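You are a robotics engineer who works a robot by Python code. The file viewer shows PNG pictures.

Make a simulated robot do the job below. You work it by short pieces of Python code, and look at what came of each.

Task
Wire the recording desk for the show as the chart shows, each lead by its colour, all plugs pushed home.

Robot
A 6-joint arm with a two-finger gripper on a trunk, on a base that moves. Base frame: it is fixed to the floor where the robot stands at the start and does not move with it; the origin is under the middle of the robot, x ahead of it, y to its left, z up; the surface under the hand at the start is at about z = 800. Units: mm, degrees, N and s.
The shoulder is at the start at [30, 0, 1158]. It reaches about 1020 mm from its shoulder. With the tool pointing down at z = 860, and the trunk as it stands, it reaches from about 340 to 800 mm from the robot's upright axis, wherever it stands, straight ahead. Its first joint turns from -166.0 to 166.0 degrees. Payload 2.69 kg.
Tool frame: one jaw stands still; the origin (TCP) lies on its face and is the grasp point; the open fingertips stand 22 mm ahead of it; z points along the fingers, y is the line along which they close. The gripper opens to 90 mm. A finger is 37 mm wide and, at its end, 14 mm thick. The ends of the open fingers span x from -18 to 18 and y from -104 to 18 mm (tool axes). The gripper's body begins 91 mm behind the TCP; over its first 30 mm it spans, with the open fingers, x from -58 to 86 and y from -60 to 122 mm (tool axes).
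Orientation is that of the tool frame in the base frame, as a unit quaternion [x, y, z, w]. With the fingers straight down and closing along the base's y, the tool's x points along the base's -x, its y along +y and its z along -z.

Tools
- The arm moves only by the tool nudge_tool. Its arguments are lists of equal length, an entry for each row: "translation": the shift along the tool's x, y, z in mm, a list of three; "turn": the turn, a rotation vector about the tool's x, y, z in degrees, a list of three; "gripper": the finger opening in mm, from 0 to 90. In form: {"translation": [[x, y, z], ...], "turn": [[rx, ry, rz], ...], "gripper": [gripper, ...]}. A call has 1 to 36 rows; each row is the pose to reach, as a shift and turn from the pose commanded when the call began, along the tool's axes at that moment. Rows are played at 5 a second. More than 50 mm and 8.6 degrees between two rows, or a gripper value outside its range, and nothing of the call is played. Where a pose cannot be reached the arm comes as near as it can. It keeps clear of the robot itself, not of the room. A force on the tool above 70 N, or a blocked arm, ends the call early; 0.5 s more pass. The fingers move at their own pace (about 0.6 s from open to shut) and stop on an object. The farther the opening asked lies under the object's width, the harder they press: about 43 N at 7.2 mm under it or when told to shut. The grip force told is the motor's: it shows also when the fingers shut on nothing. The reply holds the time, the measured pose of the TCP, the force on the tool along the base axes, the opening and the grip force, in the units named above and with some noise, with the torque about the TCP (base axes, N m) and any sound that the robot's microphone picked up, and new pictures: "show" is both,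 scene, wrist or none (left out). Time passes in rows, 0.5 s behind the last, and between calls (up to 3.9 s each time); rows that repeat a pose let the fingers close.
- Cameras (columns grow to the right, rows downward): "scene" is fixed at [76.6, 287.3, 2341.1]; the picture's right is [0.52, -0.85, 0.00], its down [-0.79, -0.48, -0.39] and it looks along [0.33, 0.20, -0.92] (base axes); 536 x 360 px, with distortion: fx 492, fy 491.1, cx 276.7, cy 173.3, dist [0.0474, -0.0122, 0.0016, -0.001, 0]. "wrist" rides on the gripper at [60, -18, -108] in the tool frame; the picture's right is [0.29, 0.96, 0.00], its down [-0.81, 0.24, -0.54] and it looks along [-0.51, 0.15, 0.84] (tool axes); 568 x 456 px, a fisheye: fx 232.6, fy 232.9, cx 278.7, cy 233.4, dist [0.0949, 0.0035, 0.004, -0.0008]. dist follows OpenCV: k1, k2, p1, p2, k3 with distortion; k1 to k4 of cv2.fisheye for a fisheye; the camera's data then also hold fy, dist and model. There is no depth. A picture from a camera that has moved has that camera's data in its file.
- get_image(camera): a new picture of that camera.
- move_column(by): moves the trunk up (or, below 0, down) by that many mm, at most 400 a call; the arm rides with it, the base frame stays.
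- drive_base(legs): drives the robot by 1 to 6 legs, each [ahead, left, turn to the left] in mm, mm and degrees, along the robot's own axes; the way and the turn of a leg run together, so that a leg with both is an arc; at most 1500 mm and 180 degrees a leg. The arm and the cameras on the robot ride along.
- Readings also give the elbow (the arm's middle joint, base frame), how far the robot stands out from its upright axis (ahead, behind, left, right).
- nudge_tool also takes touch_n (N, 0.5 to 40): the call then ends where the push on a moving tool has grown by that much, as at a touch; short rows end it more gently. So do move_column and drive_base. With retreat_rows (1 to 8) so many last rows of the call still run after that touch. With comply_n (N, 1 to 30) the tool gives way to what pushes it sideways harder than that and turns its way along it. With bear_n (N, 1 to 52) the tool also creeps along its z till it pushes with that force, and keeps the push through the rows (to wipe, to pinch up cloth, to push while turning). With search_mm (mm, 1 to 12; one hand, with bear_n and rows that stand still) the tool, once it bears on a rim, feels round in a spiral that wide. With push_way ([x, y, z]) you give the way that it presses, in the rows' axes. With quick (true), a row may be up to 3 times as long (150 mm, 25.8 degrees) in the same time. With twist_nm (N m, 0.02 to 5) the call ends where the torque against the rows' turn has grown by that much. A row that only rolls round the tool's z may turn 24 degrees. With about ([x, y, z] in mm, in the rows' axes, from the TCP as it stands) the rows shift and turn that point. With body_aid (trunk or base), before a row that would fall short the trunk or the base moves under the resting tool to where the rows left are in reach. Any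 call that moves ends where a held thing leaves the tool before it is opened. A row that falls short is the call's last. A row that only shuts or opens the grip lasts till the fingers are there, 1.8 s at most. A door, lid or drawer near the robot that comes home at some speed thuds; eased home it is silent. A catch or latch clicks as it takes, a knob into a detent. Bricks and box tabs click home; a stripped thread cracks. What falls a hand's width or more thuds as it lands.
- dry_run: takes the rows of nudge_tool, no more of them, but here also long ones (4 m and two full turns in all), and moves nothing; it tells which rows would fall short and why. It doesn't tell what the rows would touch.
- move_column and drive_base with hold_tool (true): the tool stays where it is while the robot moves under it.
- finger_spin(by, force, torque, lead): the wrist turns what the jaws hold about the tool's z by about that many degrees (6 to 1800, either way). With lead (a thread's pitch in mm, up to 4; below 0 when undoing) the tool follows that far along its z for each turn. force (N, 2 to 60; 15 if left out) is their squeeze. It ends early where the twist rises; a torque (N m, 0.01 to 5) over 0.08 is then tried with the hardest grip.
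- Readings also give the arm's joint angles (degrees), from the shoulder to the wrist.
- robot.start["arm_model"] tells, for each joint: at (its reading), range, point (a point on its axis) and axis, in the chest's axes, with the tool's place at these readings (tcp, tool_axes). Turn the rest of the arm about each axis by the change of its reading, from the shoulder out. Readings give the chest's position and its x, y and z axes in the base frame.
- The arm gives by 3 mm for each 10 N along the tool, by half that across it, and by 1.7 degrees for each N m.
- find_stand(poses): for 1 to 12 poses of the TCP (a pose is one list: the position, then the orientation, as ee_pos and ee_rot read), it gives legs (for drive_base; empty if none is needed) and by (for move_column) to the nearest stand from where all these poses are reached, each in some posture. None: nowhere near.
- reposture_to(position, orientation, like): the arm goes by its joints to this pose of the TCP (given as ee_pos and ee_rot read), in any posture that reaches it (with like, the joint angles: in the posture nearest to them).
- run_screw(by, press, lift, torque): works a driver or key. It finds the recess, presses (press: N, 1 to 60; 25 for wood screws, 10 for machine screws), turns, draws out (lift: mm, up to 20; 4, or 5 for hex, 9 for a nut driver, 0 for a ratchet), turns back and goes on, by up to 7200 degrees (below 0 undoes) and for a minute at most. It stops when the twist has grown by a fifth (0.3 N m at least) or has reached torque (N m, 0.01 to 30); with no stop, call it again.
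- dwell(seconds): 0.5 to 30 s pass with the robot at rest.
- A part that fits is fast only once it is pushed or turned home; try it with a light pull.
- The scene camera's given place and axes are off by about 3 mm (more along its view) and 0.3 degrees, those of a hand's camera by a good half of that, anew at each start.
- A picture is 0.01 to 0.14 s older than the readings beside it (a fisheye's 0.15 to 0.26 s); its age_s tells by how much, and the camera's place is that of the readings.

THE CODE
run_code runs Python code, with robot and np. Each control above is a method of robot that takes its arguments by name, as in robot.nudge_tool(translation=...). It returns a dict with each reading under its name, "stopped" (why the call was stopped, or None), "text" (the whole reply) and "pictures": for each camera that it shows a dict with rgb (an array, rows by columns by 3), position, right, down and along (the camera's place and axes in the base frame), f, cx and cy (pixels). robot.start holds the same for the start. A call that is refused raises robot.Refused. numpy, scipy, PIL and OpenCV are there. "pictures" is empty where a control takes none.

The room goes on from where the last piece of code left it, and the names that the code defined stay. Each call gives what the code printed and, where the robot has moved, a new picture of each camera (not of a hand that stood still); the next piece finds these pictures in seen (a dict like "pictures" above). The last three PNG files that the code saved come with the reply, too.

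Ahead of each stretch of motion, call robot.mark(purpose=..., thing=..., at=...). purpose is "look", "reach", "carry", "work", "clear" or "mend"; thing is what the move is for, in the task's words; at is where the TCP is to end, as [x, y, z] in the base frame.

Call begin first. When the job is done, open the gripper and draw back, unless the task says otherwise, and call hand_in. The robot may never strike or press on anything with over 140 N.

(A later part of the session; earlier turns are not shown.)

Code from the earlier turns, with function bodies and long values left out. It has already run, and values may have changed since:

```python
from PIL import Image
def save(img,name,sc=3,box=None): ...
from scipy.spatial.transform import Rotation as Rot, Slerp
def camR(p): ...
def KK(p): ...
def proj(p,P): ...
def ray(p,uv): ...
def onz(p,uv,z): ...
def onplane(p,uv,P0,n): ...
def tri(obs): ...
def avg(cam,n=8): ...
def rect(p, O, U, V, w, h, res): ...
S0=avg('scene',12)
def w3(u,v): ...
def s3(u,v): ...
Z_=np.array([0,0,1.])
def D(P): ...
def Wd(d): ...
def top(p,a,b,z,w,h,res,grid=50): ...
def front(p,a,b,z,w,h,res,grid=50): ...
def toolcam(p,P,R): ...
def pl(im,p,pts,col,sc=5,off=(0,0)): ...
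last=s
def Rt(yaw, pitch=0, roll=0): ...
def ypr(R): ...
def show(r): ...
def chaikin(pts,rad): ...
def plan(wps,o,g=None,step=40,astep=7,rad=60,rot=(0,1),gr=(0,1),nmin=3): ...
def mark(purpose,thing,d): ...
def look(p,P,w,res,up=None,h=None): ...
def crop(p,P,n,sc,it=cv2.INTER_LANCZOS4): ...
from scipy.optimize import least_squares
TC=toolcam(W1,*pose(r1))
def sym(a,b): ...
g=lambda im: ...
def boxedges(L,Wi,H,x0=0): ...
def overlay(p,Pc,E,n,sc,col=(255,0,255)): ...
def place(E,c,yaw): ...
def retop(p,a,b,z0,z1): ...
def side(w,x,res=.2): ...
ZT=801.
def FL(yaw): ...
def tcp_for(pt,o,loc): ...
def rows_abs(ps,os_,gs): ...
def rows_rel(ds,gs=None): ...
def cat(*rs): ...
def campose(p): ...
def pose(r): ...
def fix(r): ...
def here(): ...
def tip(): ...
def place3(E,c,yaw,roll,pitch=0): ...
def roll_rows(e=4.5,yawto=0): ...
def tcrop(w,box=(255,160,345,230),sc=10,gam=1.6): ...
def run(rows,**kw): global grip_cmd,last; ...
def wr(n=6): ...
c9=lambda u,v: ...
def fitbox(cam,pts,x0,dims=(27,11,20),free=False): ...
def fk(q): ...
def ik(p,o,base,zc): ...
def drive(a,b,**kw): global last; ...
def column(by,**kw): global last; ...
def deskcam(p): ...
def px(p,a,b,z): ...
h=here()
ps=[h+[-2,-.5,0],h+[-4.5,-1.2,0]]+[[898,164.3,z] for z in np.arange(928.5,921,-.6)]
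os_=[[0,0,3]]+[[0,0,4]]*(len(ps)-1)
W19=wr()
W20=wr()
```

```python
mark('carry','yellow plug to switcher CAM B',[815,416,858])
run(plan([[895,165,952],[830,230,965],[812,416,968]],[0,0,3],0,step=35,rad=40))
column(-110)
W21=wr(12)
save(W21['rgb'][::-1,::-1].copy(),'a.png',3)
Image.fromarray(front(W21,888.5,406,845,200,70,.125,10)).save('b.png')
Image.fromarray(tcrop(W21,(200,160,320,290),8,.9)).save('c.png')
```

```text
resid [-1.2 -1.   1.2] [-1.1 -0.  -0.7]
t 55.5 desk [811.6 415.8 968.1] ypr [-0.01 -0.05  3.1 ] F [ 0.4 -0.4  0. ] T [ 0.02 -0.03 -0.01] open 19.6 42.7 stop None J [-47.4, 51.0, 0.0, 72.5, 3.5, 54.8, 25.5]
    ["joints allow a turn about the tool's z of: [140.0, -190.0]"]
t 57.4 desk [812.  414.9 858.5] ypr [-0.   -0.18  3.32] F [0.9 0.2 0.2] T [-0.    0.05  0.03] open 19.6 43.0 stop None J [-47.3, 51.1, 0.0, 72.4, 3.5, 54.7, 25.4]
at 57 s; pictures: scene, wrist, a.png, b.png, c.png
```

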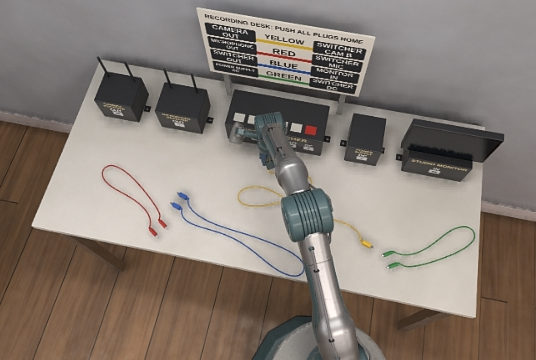

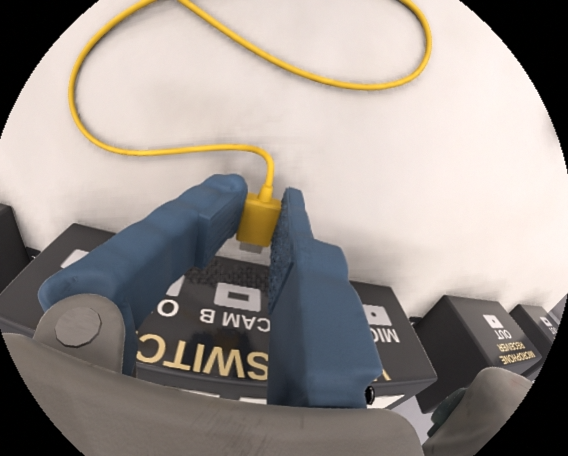

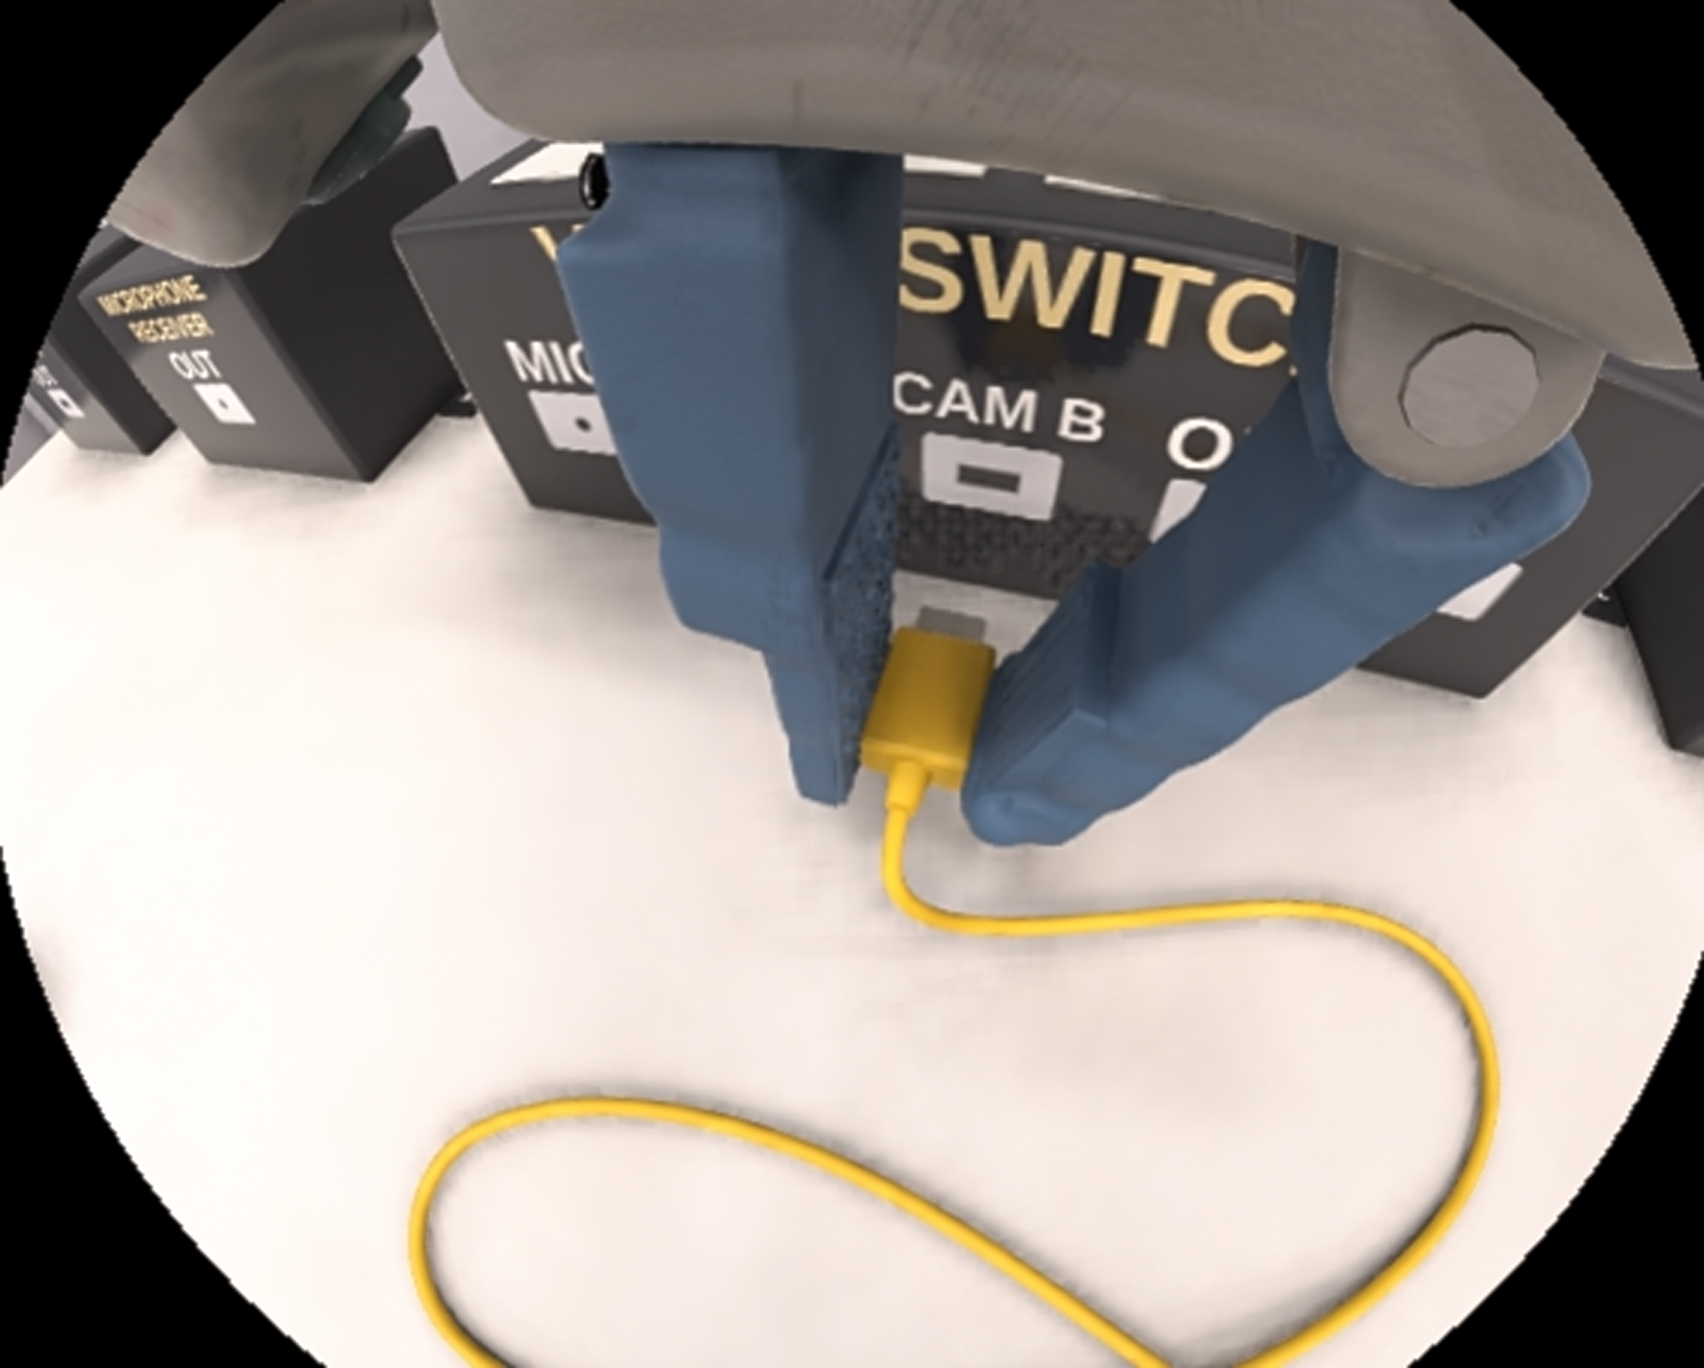

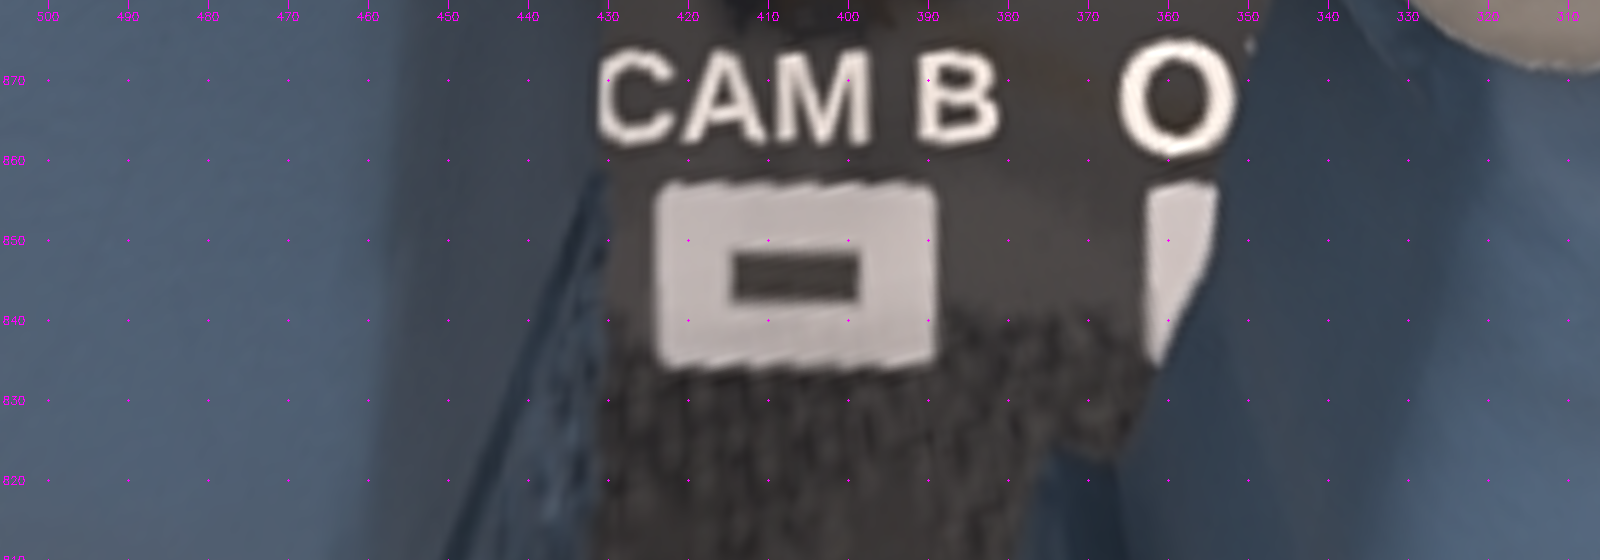

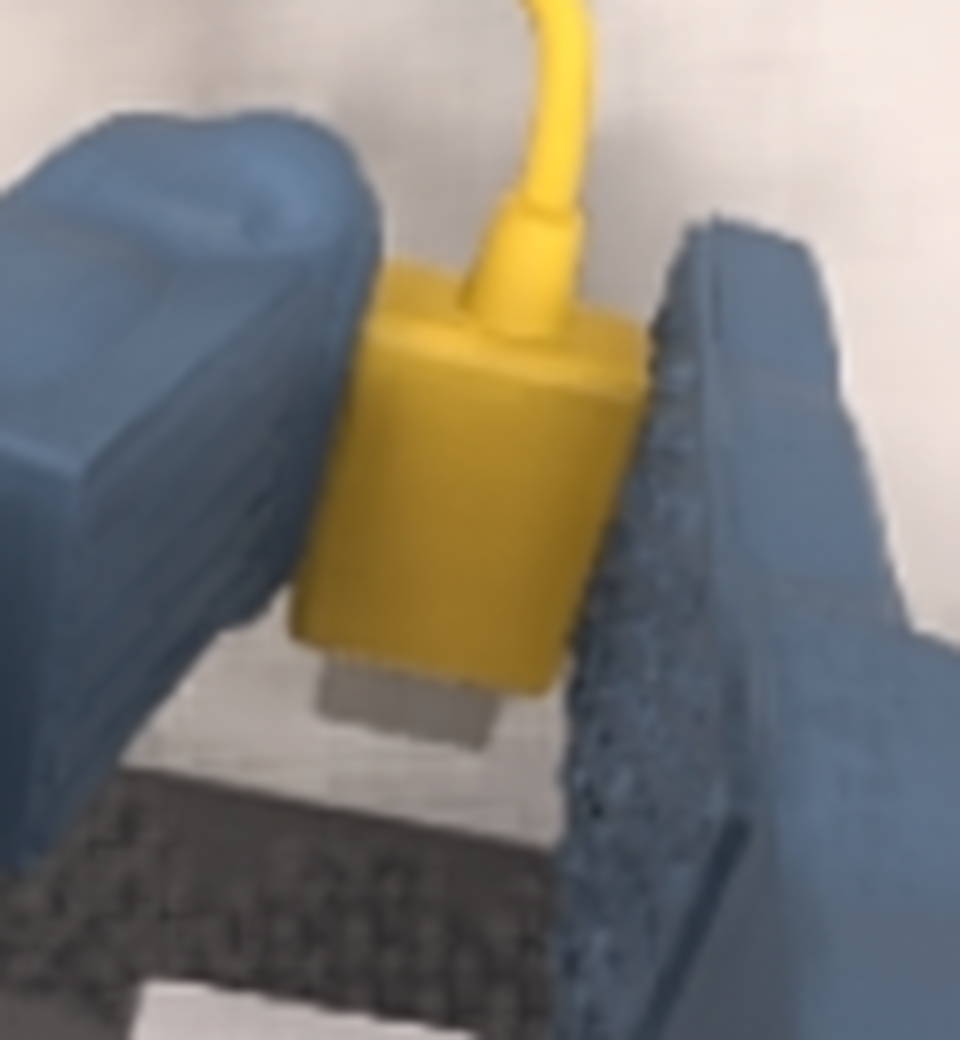

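```python
from scipy.ndimage import map_coordinates, gaussian_filter1d
def edgepts(cam,img,segs,rng=2.5,n=10):
    out=[]; im=img.astype(float); ts=np.arange(-rng-1,rng+1.01,.1)
    for si,(a,b) in enumerate(segs):
        ua,ub=proj(cam,a),proj(cam,b); d=(ub-ua)/np.linalg.norm(ub-ua); nr=np.array([-d[1],d[0]])
        for t in np.linspace(0,1,n):
            u=proj(cam,a+(b-a)*t); q=u+ts[:,None]*nr
            prof=np.stack([np.mean([map_coordinates(im[max(int(u[1])-12,0):int(u[1])+13,max(int(u[0])-12,0):int(u[0])+13,c],[q[:,1]+k*d[1]-max(int(u[1])-12,0),q[:,0]+k*d[0]-max(int(u[0])-12,0)],order=1,mode='nearest') for k in(-.7,0,.7)],0) for c in range(3)],-1)
            gr=np.linalg.norm(gaussian_filter1d(prof,6,axis=0,order=1,mode='nearest'),axis=1); gr[:10]=0; gr[-10:]=0
            i=gr.argmax(); out.append((si,t,q[i],nr,gr[i]))
    return out
def edgefit(cam,img,model,x0,sig,rng=3,its=3):
    x0=np.array(x0,float); x=x0.copy()
    for it in range(its):
        ob=edgepts(cam,img,model(x),rng if it==0 else 1.3)
        si=np.array([o[0] for o in ob]); t=np.array([o[1] for o in ob])[:,None]; q=np.array([o[2] for o in ob]); nr=np.array([o[3] for o in ob])
        def f(v):
            S=model(v); return np.r_[((proj(cam,S[si,0]*(1-t)+S[si,1]*t)-q)*nr).sum(1),(v-x0)/np.array(sig)*.5]
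        r=least_squares(f,x,loss='soft_l1',f_scale=.3); x=r.x
    return x,np.sqrt(np.mean(r.fun[:len(ob)]**2))
def plate_model(v,hole=(16,6.4)):
    a,b,z,w,h=v[:5]; S=[]
    for q in(-1,1):
        S+=[[[a,b-w*.4,z+q*h/2],[a,b+w*.4,z+q*h/2]],[[a,b+q*w/2,z-h*.35],[a,b+q*w/2,z+h*.35]]]
    return np.array(S)
def bottom_a(w,b0,b1,a0=889):
    return edgefit(deskcam(w),w['rgb'],lambda v:np.array([[[v[0],b0,ZT],[v[1],b1,ZT]]]),[a0,a0],[50,50],4)
def hd_model(v):
    # v: front-face centre in tool (3), yaw,pitch,roll (tool z,y,x), L, W, nose len, nose width
    Lb,Wb,Ln,Wn=v[6:10]; t=-5.5
    S=[[[0.2,-8,t+.4],[0.2,8,t+.4]],[[3,-Wb/2,t+1],[Lb-3,-Wb/2,t+1]],[[3,Wb/2,t+1],[Lb-3,Wb/2,t+1]],[[Lb,-8.5,4.8],[Lb,-5,4.8]],[[Lb,5.5,4.8],[Lb,8.5,4.8]],
       [[-Ln,-5.5,-1.5],[-Ln,5.5,-1.5]],[[-4,-Wn/2,-2.2],[-7,-Wn/2,-2.2]],[[-4,Wn/2,-2.2],[-7,Wn/2,-2.2]]]
    return np.array(S)@Rot.from_euler('ZYX',v[3:6],degrees=True).as_matrix().T+v[:3]
for b0,b1 in[(385,430),(510,560),(250,285),(680,800)]: print(b0,bottom_a(W21,b0,b1))
for a in(888,890): print(edgefit(deskcam(W21),W21['rgb'],plate_model,[a,406.5,845,35,23],[.001,9,9,9,9]))
for w in(W20,W21):
    v,e=edgefit(TC,w['rgb'],hd_model,[-20.7,-10.7,13.3,0,0,3,27,20,9,14],[9,9,.01,.3,.3,20,9,9,9,9]); print(v.round(2),e)
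q=dict(TC); q['rgb']=W21['rgb']
Image.fromarray(overlay(q,v[:3]+[10,0,0],hd_model(v),45,10)).save('a.png')
```

```text
385 (array([889.95413212, 889.83884945]), np.float64(0.10878949358088144))
510 (array([890.22188498, 889.72486676]), np.float64(0.36462015787442076))
250 (array([890.2486591 , 890.01480906]), np.float64(0.043475043890395935))
680 (array([889.64935477, 889.47948402]), np.float64(0.07746274411814022))
(array([888.00000001, 406.43603481, 845.99870597,  34.82412122,  22.75804322]), np.float64(0.1393248203467686))
(array([889.99999999, 406.6559576 , 844.24847094,  35.32206619,  23.08969324]), np.float64(0.1439114541490891))
[-22.17 -10.3   13.3   -0.41   0.01   5.14  29.01  20.63   9.08  14.84] 0.3864878419173591
[-22.15 -10.16  13.3   -0.21  -0.02   2.    28.43  20.35   8.98  14.51] 0.2703898274600325
at 57 s; pictures: a.png
```

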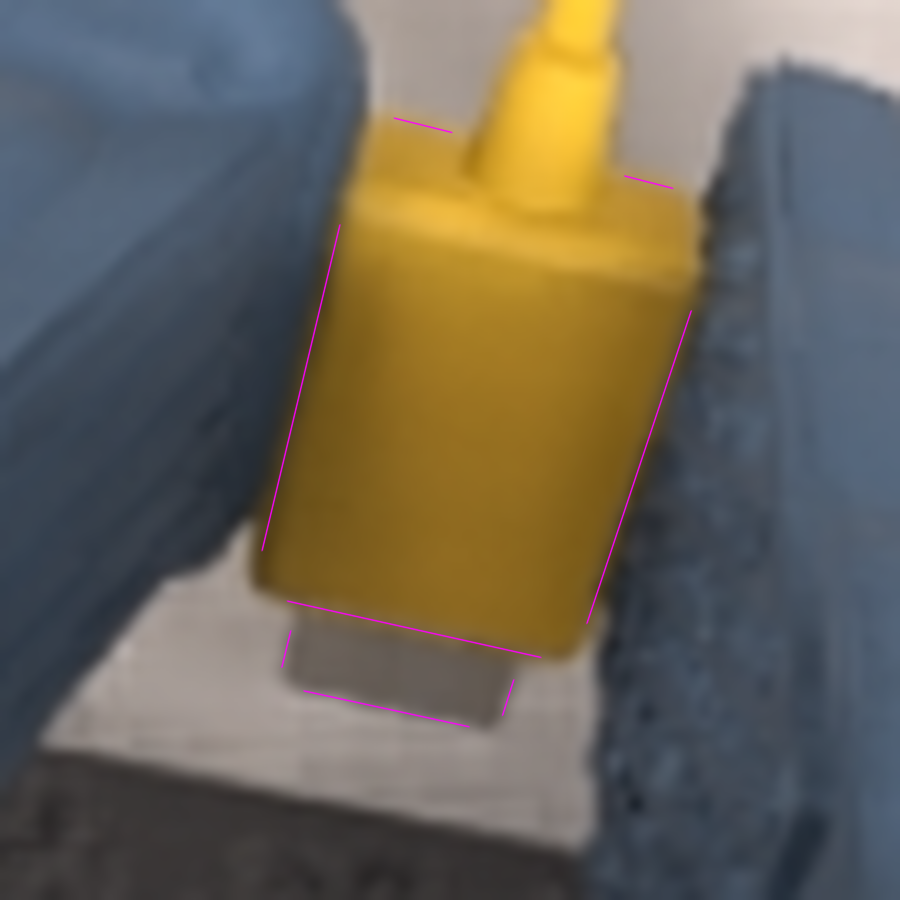

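```python
tgt=[854,416.3,858]
mark('carry','yellow plug to switcher CAM B',tgt)
run(plan([tgt],[0,0,2],0,step=15))
W22=wr(12)
def hd_fit(w,z=13.3,x0=-22):
    v,e=edgefit(TC,w['rgb'],hd_model,[x0,-10.3,z,0,0,2,28.4,20.4,9,14.5],[9,9,.01,.3,.3,20,2,2,.5,1]); print('plug',v.round(2),round(e,2)); return v
v=hd_fit(W22)
Image.fromarray(front(W22,889,406,845,80,70,.08,5)).save('b.png')
def plate_top(v):
    a,b,z,w=v
    return np.array([[[a,b-w*.4,z+11.5],[a,b+w*.4,z+11.5]]]+[[[a,b+q*w/2,z-2],[a,b+q*w/2,z+9]] for q in(-1,1)]+[[[a,b-6,z+3.2],[a,b+6,z+3.2]]])
for a in(887,889,891):
  for w in(W21,W22): print(a,edgefit(deskcam(w),w['rgb'],plate_top,[a,406.5,845-(a-889),35],[.001,9,9,9],2))
```

```text
resid [-0.   1.5  1. ] [-1.4 -0.6  0.4]
t 59.1 desk [853.7 416.5 858.2] ypr [-0.03 -0.01  2.01] F [-0.3  0.   0.4] T [-0.   -0.01 -0.02] open 19.6 42.1 stop None J [-46.2, 57.5, 0.0, 59.4, 2.0, 62.0, 25.4]
    ["joints allow a turn about the tool's z of: [140.0, -190.0]"]
plug [-22.27 -10.2   13.3   -0.1    0.     1.36  28.76  20.35   8.93  14.67] 0.26
887 (array([886.99999987, 406.32758933, 846.59017514,  34.62852908]), np.float64(0.1124161541677622))
887 (array([886.99999933, 406.65368781, 846.52985967,  35.42353583]), np.float64(0.3927053269280021))
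889 (array([888.99999975, 406.55870696, 844.95064984,  35.14525645]), np.float64(0.1368794533969396))
889 (array([888.99999926, 405.52762788, 844.09441048,  33.44985613]), np.float64(0.5920279779000118))
891 (array([890.99999968, 406.7950249 , 843.30203172,  35.6659189 ]), np.float64(0.15991374838004854))
891 (array([890.99999921, 405.41202968, 841.720194  ,  33.45954702]), np.float64(0.42428153266669455))
at 59 s; pictures: scene, wrist, b.png
```

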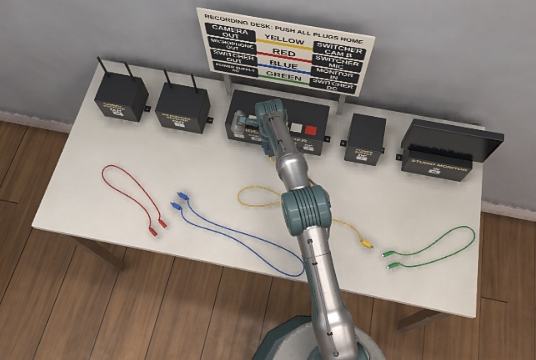

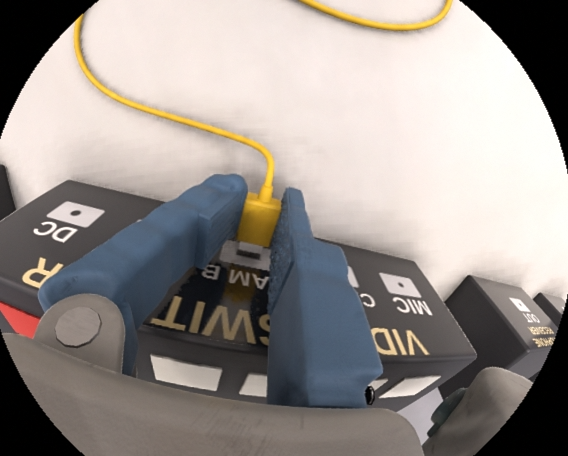

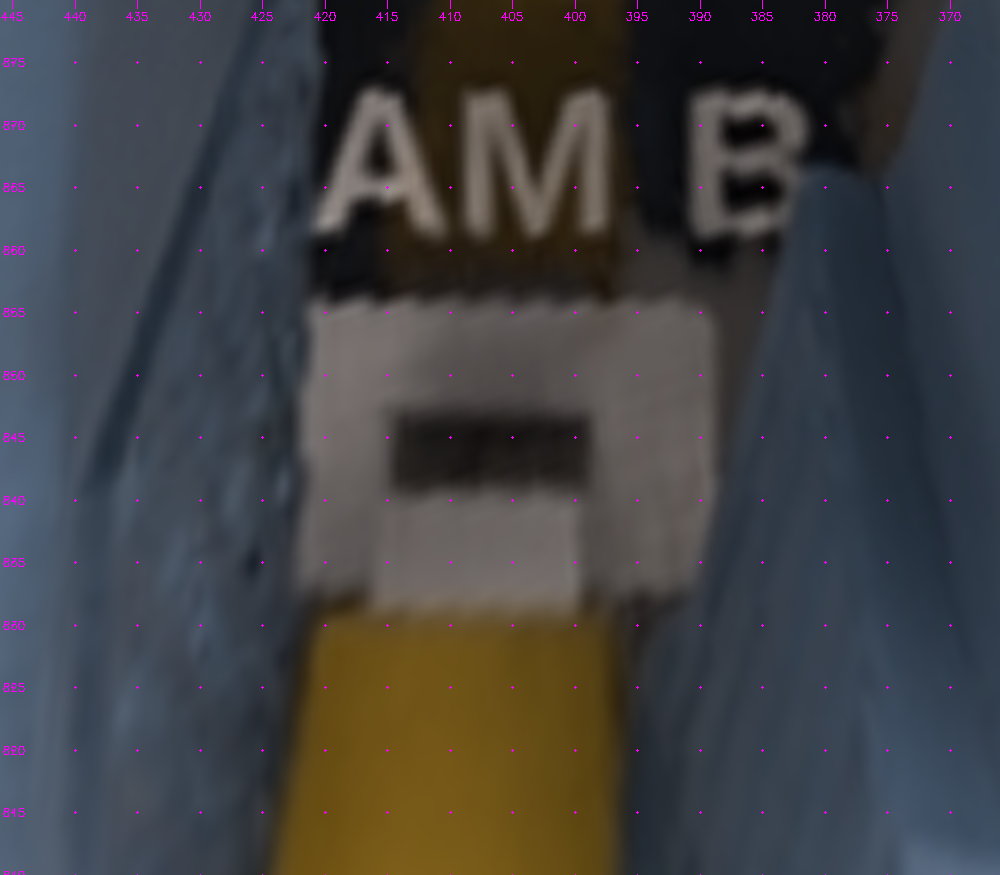

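```python
mark('work','push the yellow plug home in CAM B',[866,416.3,858.6])
run(rows_rel([[x,-.2,.5] for x in[.5,1.5,2.5,3.5,4.5,6,7.5,9,10.5,12,13.5]]),touch_n=6)
W23=wr(8)
Image.fromarray(g(front(W23,887.5,406,845,80,70,.08,5))).save('b.png')
```

```text
t 61.3 desk [859.3 416.8 858.6] ypr [-0.24  0.49  1.82] F [-1.2 -2.1 -0.1] T [-0.02  0.03 -0.02] open 19.6 43.0 stop stopped in row 9: the force on the tool changed by as much as was asked; the commanded pose now lies on the row's line, as far along as the tool got J [-46.0, 58.8, 0.0, 56.7, 2.1, 63.9, 25.4]
    ["joints allow a turn about the tool's z of: [140.0, -190.0]", "stopped in row 9: the force on the tool changed by as much as was asked; the commanded pose now lies on the row's line, as far along as the tool got"]
at 61 s; pictures: scene, wrist, b.png
```

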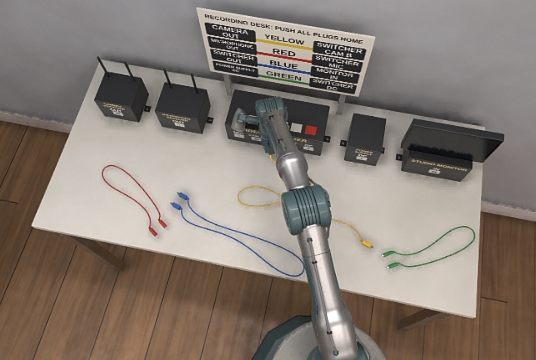

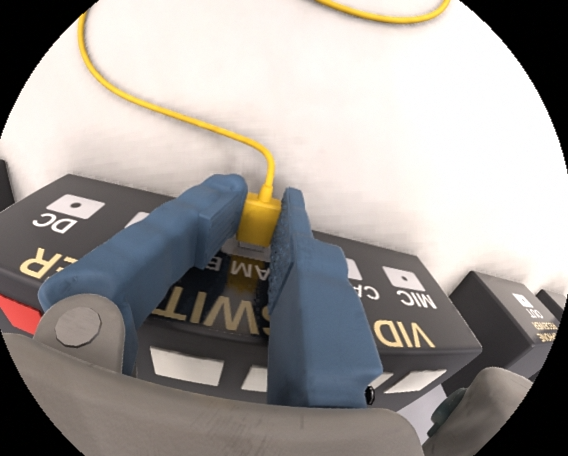

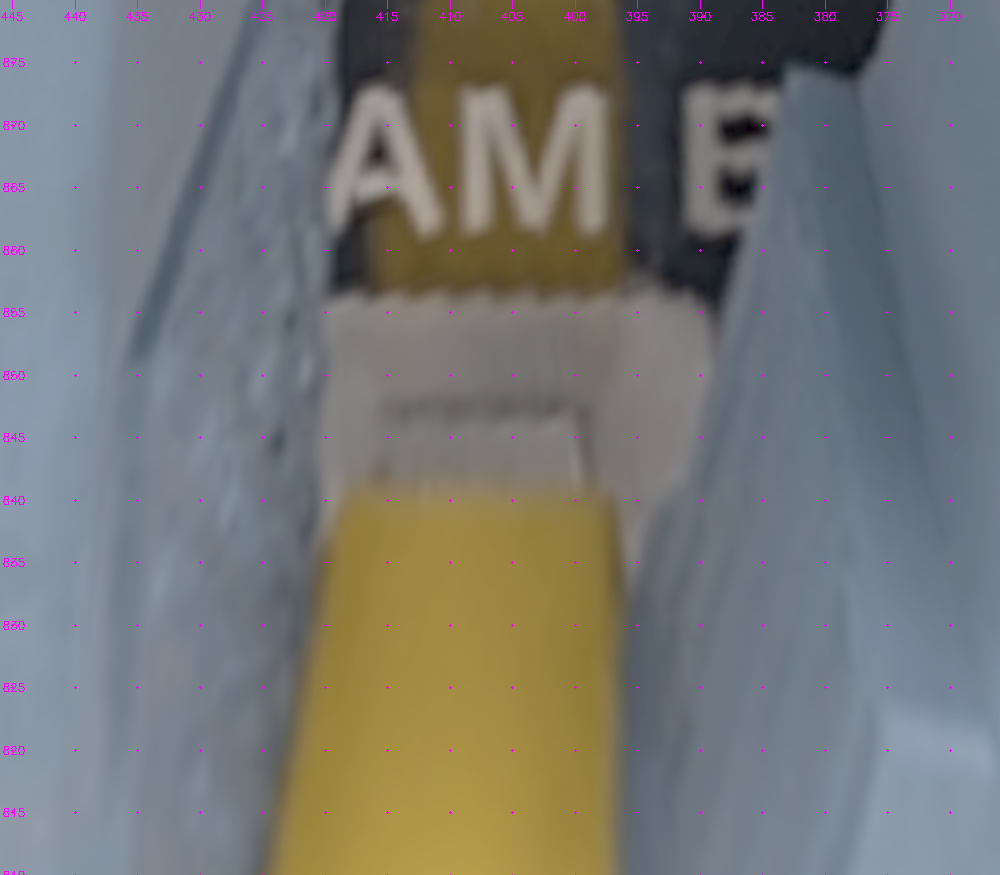

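```python
run(rows_rel([[x,-.6,0] for x in[0,1,2,3,4,5,6,7,8,9,10,11]]),touch_n=20)
W23=wr(8); hd_fit(W23)
Image.fromarray(g(front(W23,887.5,406,845,80,70,.08,5))).save('b.png')
```

```text
t 63.9 desk [865.3 416.4 858.2] ypr [-0.29  0.53  1.78] F [-15.1  -0.6   1.3] T [-0.04  0.16 -0.09] open 19.6 43.1 stop None J [-45.7, 60.3, 0.0, 53.9, 2.1, 65.5, 25.2]
    ["joints allow a turn about the tool's z of: [140.0, -190.0]", 'heard: snap']
plug [-22.   -10.58  13.3    0.69   0.02   2.71  28.52  20.36   7.76  19.49] 0.5
at 64 s; pictures: scene, wrist, b.png
```

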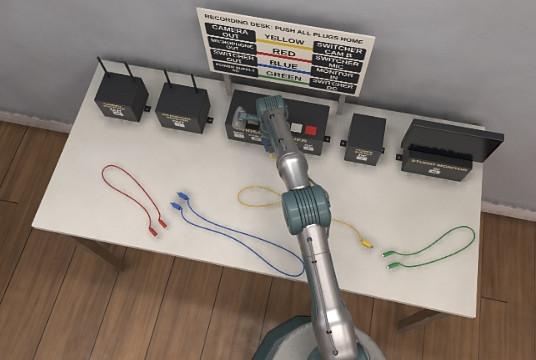

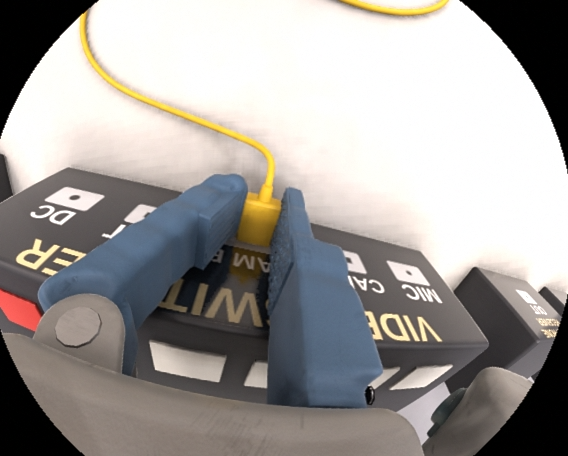

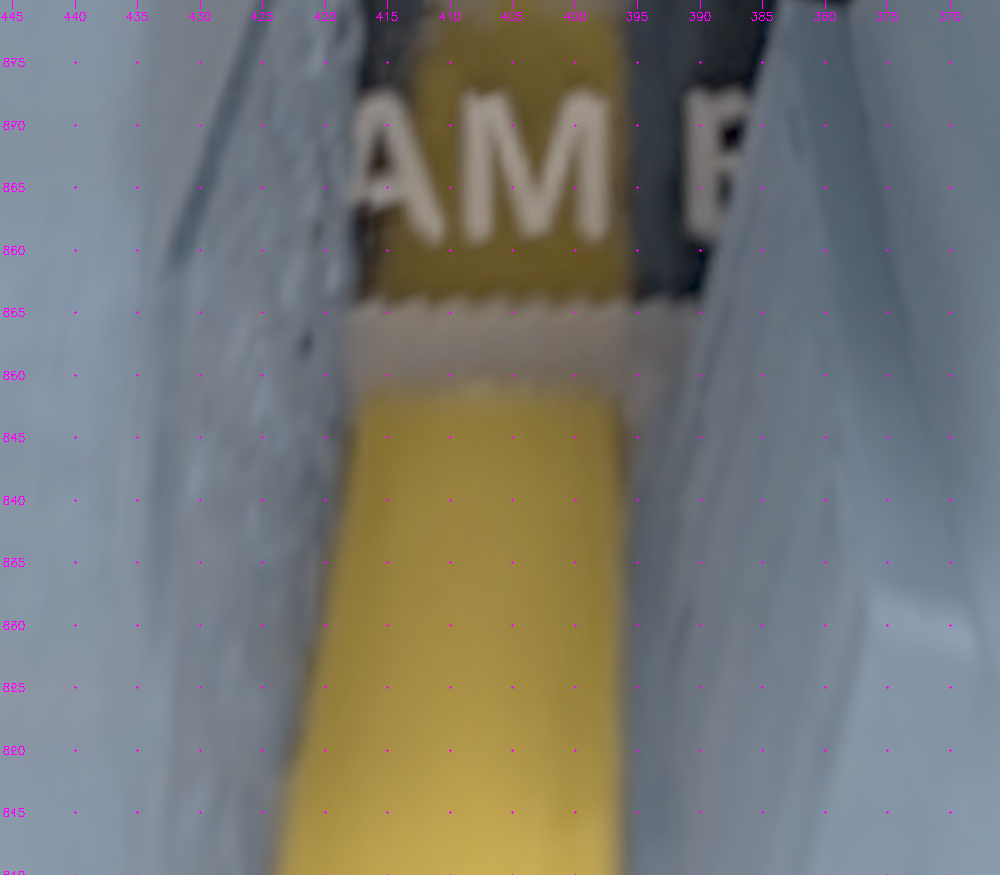

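```python
mark('work','check the yellow plug with a light pull',here())
run(rows_rel([[-2.5,0,0],[-4.5,0,0],[-5.6,0,0],[-5.6,0,0],[-5.6,0,0]]))
W24=wr(8)
Image.fromarray(np.hstack([tcrop(w,(210,215,290,290),10,.6) for w in(W23,W24)])).save('b.png')
```

```text
t 65.0 desk [864.8 415.9 857.3] ypr [-0.08  0.08  1.94] F [-0.1  2.4 -0.4] T [0.04 0.03 0.07] open 19.1 42.7 stop None J [-45.8, 59.4, 0.0, 55.6, 2.0, 64.1, 25.0]
    ['mean force: [-0.71, 2.44, -0.31]', "joints allow a turn about the tool's z of: [140.0, -190.0]"]
at 65 s; pictures: scene, wrist, b.png
```

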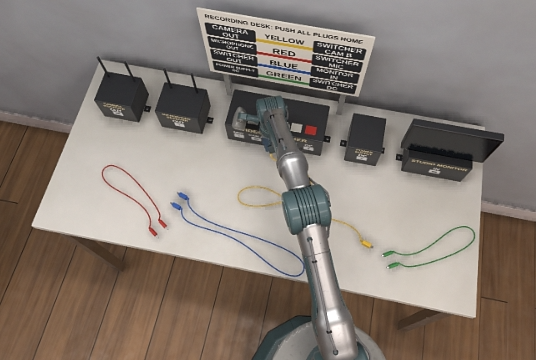

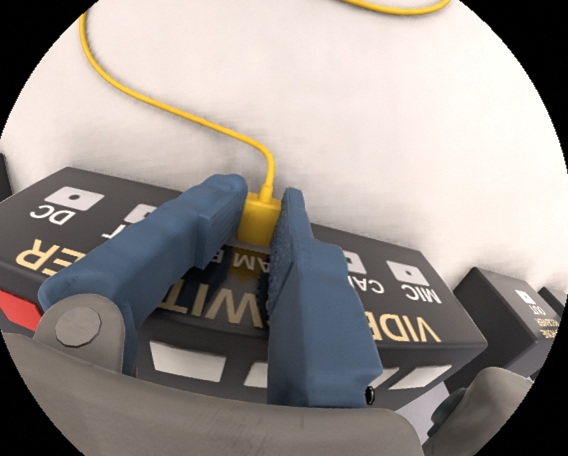

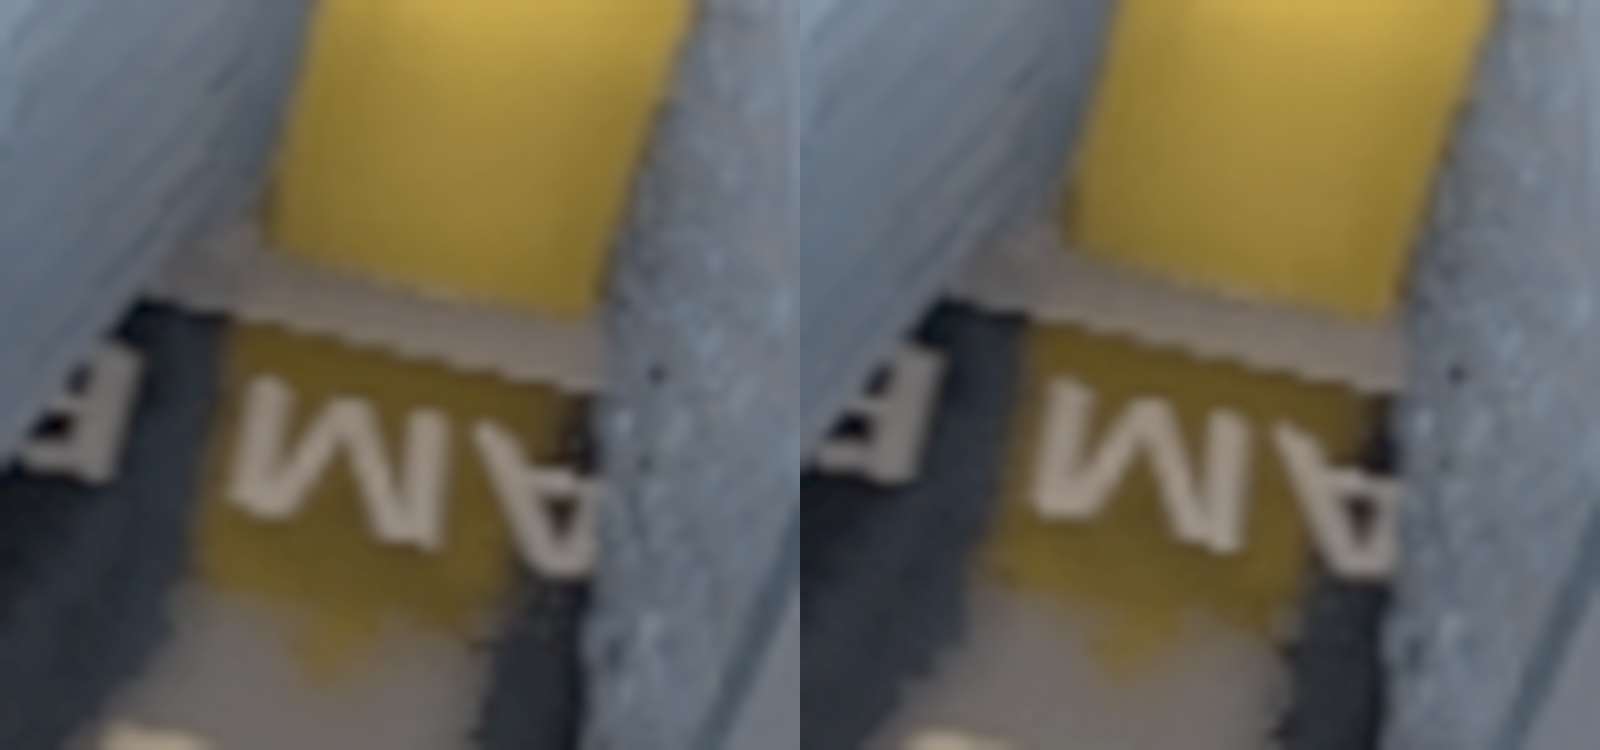

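```python
run(rows_rel([[-1.3,.5,0]]*3))
W25=wr(8)
Image.fromarray(np.hstack([tcrop(w,(210,215,290,290),10,.6) for w in(W24,W25)])).save('b.png')
S25=avg('scene',8)
Image.fromarray(np.vstack([top(w,640,100,811,300,150,.3,20) for w in(S0,S25)])).save('a.png')
```

```text
resid [ 1.7 -1.7  1.2] [ 1.  -0.5 -0.1]
t 65.7 desk [864.  416.  857.5] ypr [-0.05 -0.03  1.94] F [ 7.3  2.7 -2.5] T [ 0.08 -0.04  0.14] open 19.8 43.0 stop None J [-45.8, 59.0, 0.0, 56.3, 1.9, 63.5, 25.0]
    ['mean force: [5.27, 4.35, -1.86]', "joints allow a turn about the tool's z of: [140.0, -190.0]"]
at 66 s; pictures: scene, wrist, b.png, a.png
```

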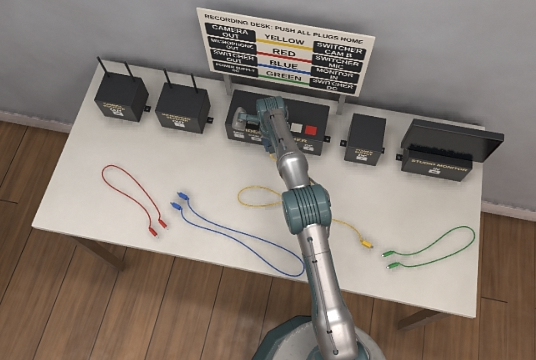

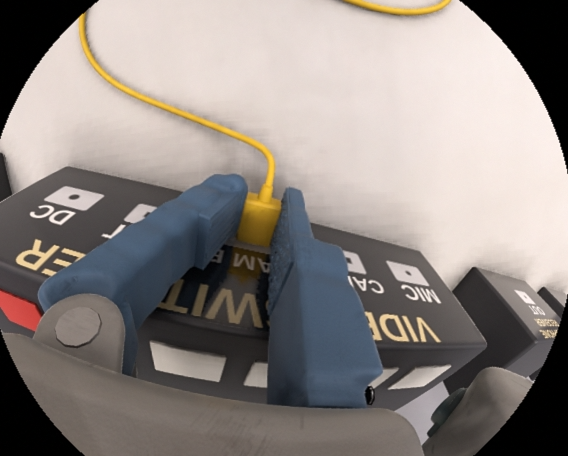

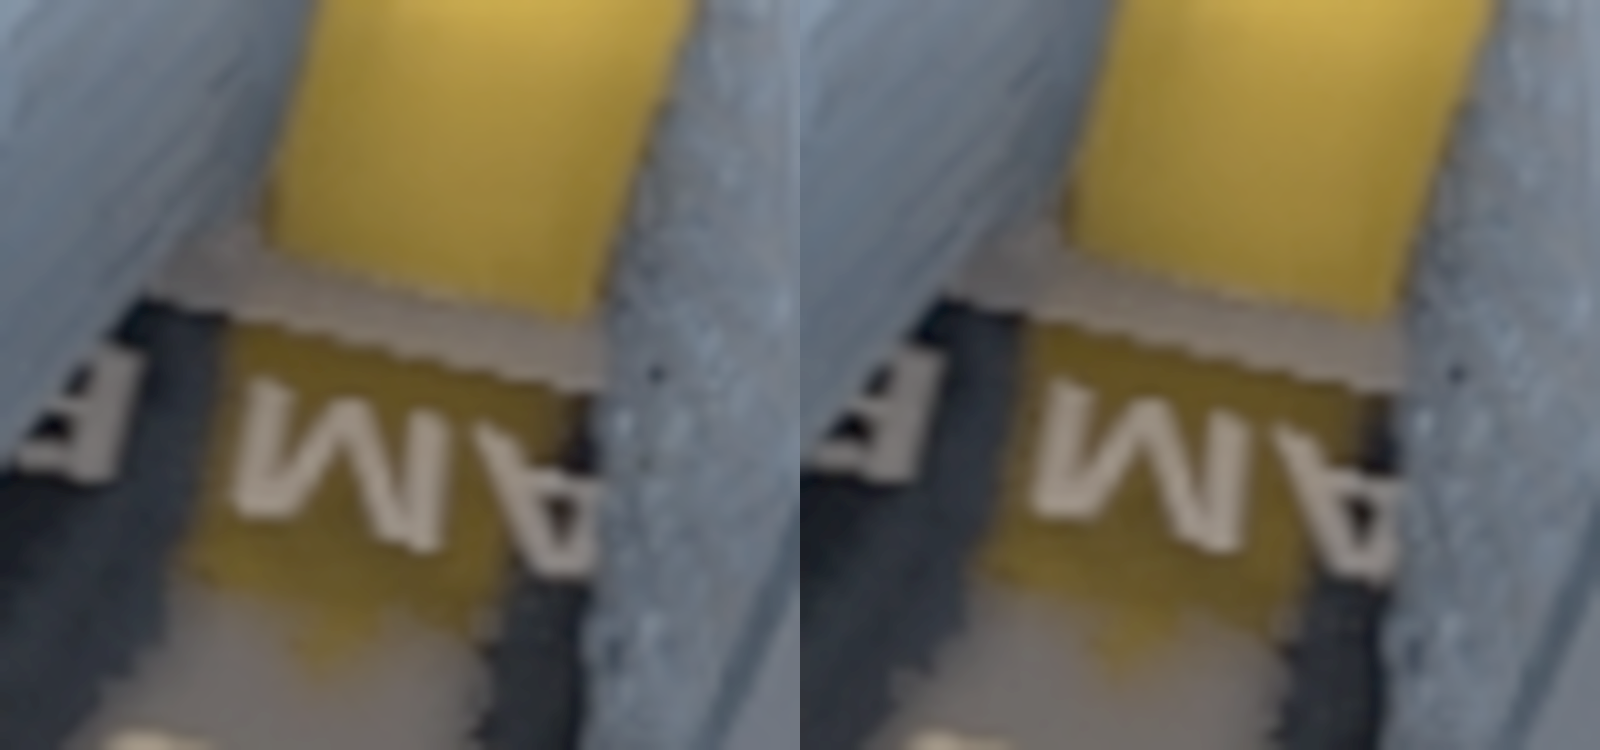

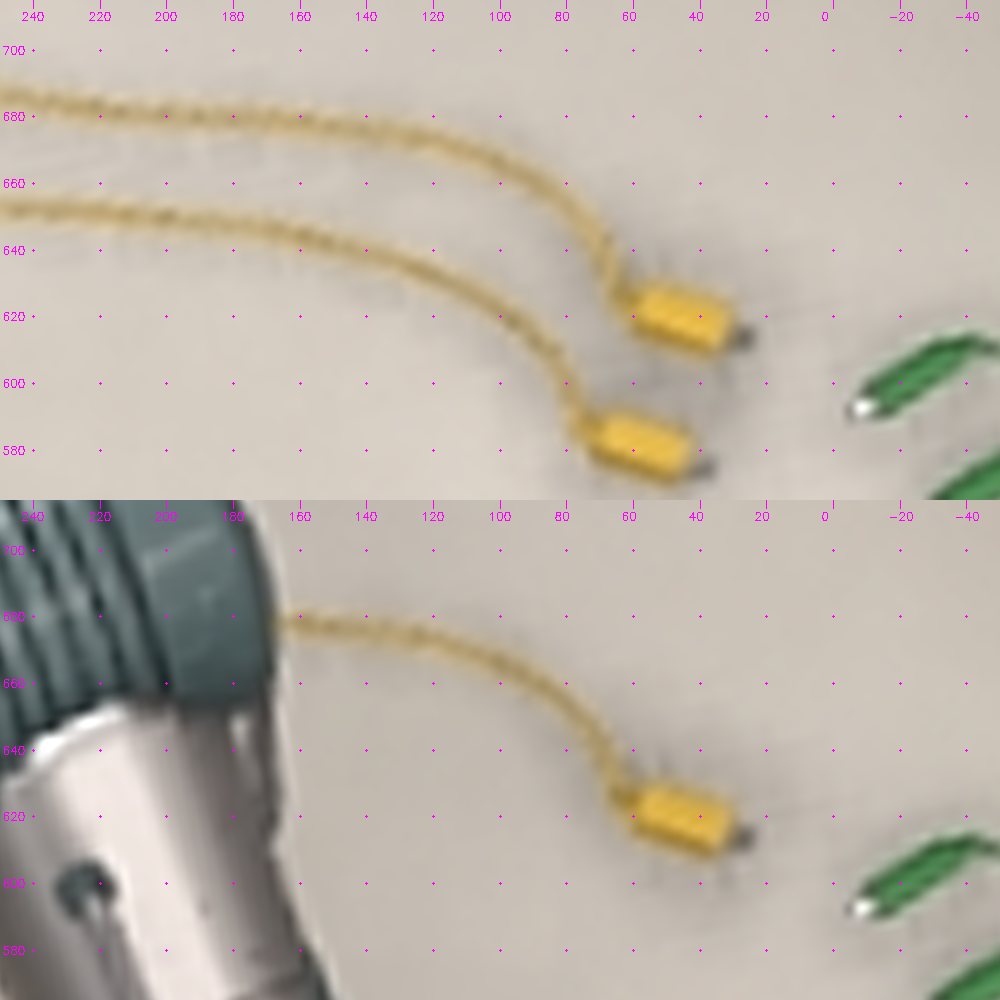

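```python
def release(thing,unload,op,side=2.5,up=(-22,36)):
    u=np.array(unload,float)
    ds=[u,u,u+[0,side*.6,0],u+[-1,side,2],u+[-4,side,12],u+[-11,side,25],u+[up[0],side,up[1]]]
    mark('clear',thing,here()+ds[-1])
    run(rows_rel(ds,[0]+[op]*6))
release('yellow plug in CAM B',[1.5,.3,0],30)
W26=wr(8)
Image.fromarray(g(top(W26,865,406,850,90,90,.1,10))).save('a.png')
yaw=-107.3; F,L=FL(yaw); o=[yaw,0,5]
c=np.array([614.9,59.2,ZT+1])+F*13+L*2.5
p0=tcp_for(c,o,[0,0,22])
mark('reach','second plug of the yellow lead',p0)
run(plan([[800,380,910],p0+[10,12,75],p0+Z_*27+L*2],o,30,rad=50))
W27=wr(6)
Image.fromarray(top(W27,605,45,821,120,100,.125,10)).save('b.png')
```

```text
resid [-0.2  0.2  0.2] [-1.9  1.2  0.4]
t 67.8 desk [843.1 419.1 893.6] ypr [ 0.   -0.07  1.96] F [1.  0.5 0.1] T [0.01 0.01 0.  ] open 29.7 0.1 stop None J [-46.9, 53.8, 0.0, 61.0, 1.9, 64.0, 26.1]
    ["joints allow a turn about the tool's z of: [140.0, -190.0]"]
t 72.0 desk [609.6  46.9 851.2] ypr [-107.49    0.02    4.64] F [-0.2  1.   0.2] T [-0.    0.02  0.  ] open 29.7 0.3 stop None J [-14.3, 21.7, 0.0, 132.8, -2.5, 21.0, 104.1]
    ["joints allow a turn about the tool's z of: [70.0, -270.0]"]
at 72 s; pictures: scene, wrist, a.png, b.png
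```

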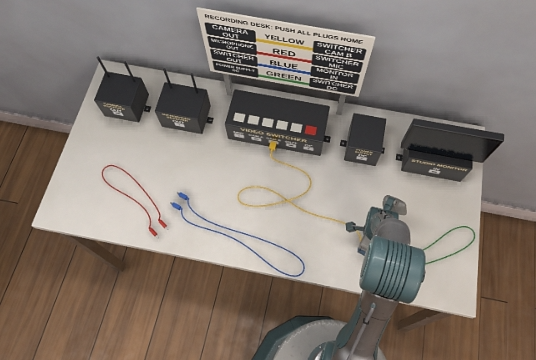

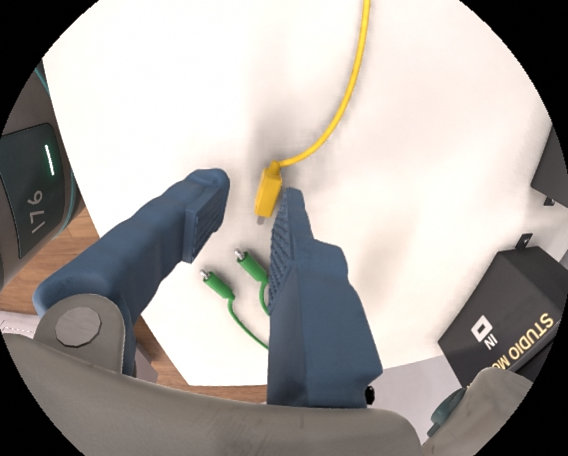

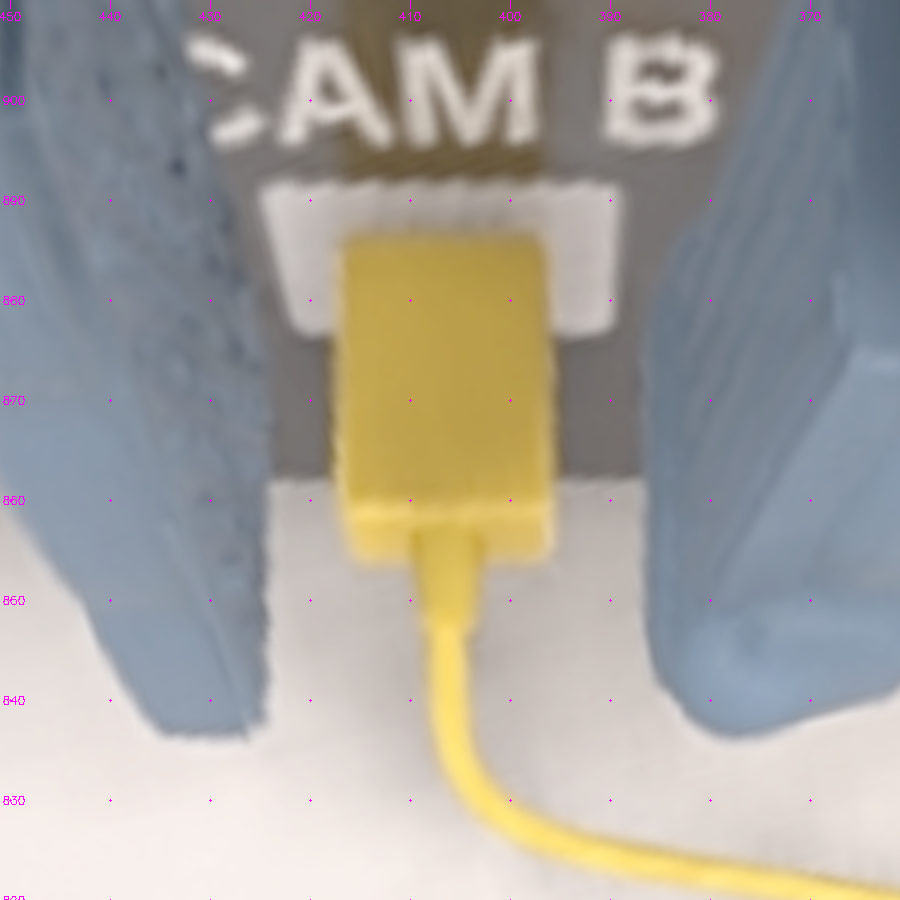

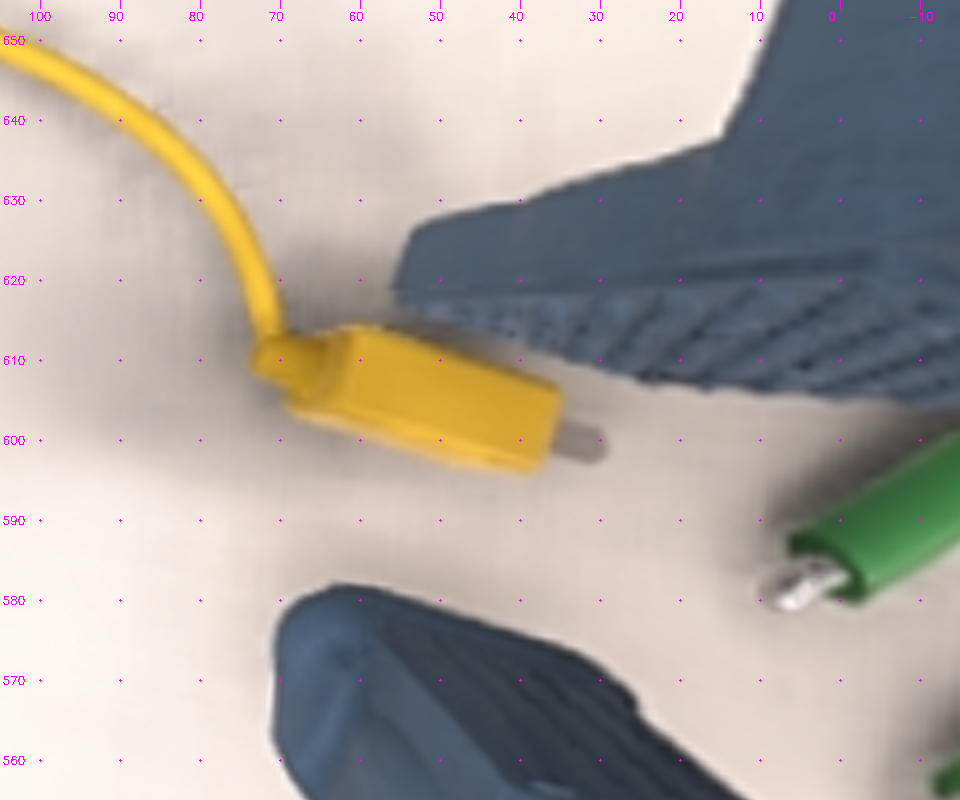

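```python
def refresh():
    old=here(); fix(last); print('refresh',old.round(1),here().round(1),ypr(pose(last)[1]).round(2))
refresh()
W27=wr(6)
Image.fromarray(top(W27,605,45,821,120,100,.125,10)).save('b.png'); print(tip(),p0)
```

```text
refresh [609.6  46.9 851.2] [609.2  46.4 850.9] [-107.49    0.02    4.64]
[610.94778228  45.85809197 828.93213342] [611.59034513  46.61486684 823.91628336]
at 72 s; pictures: b.png
```

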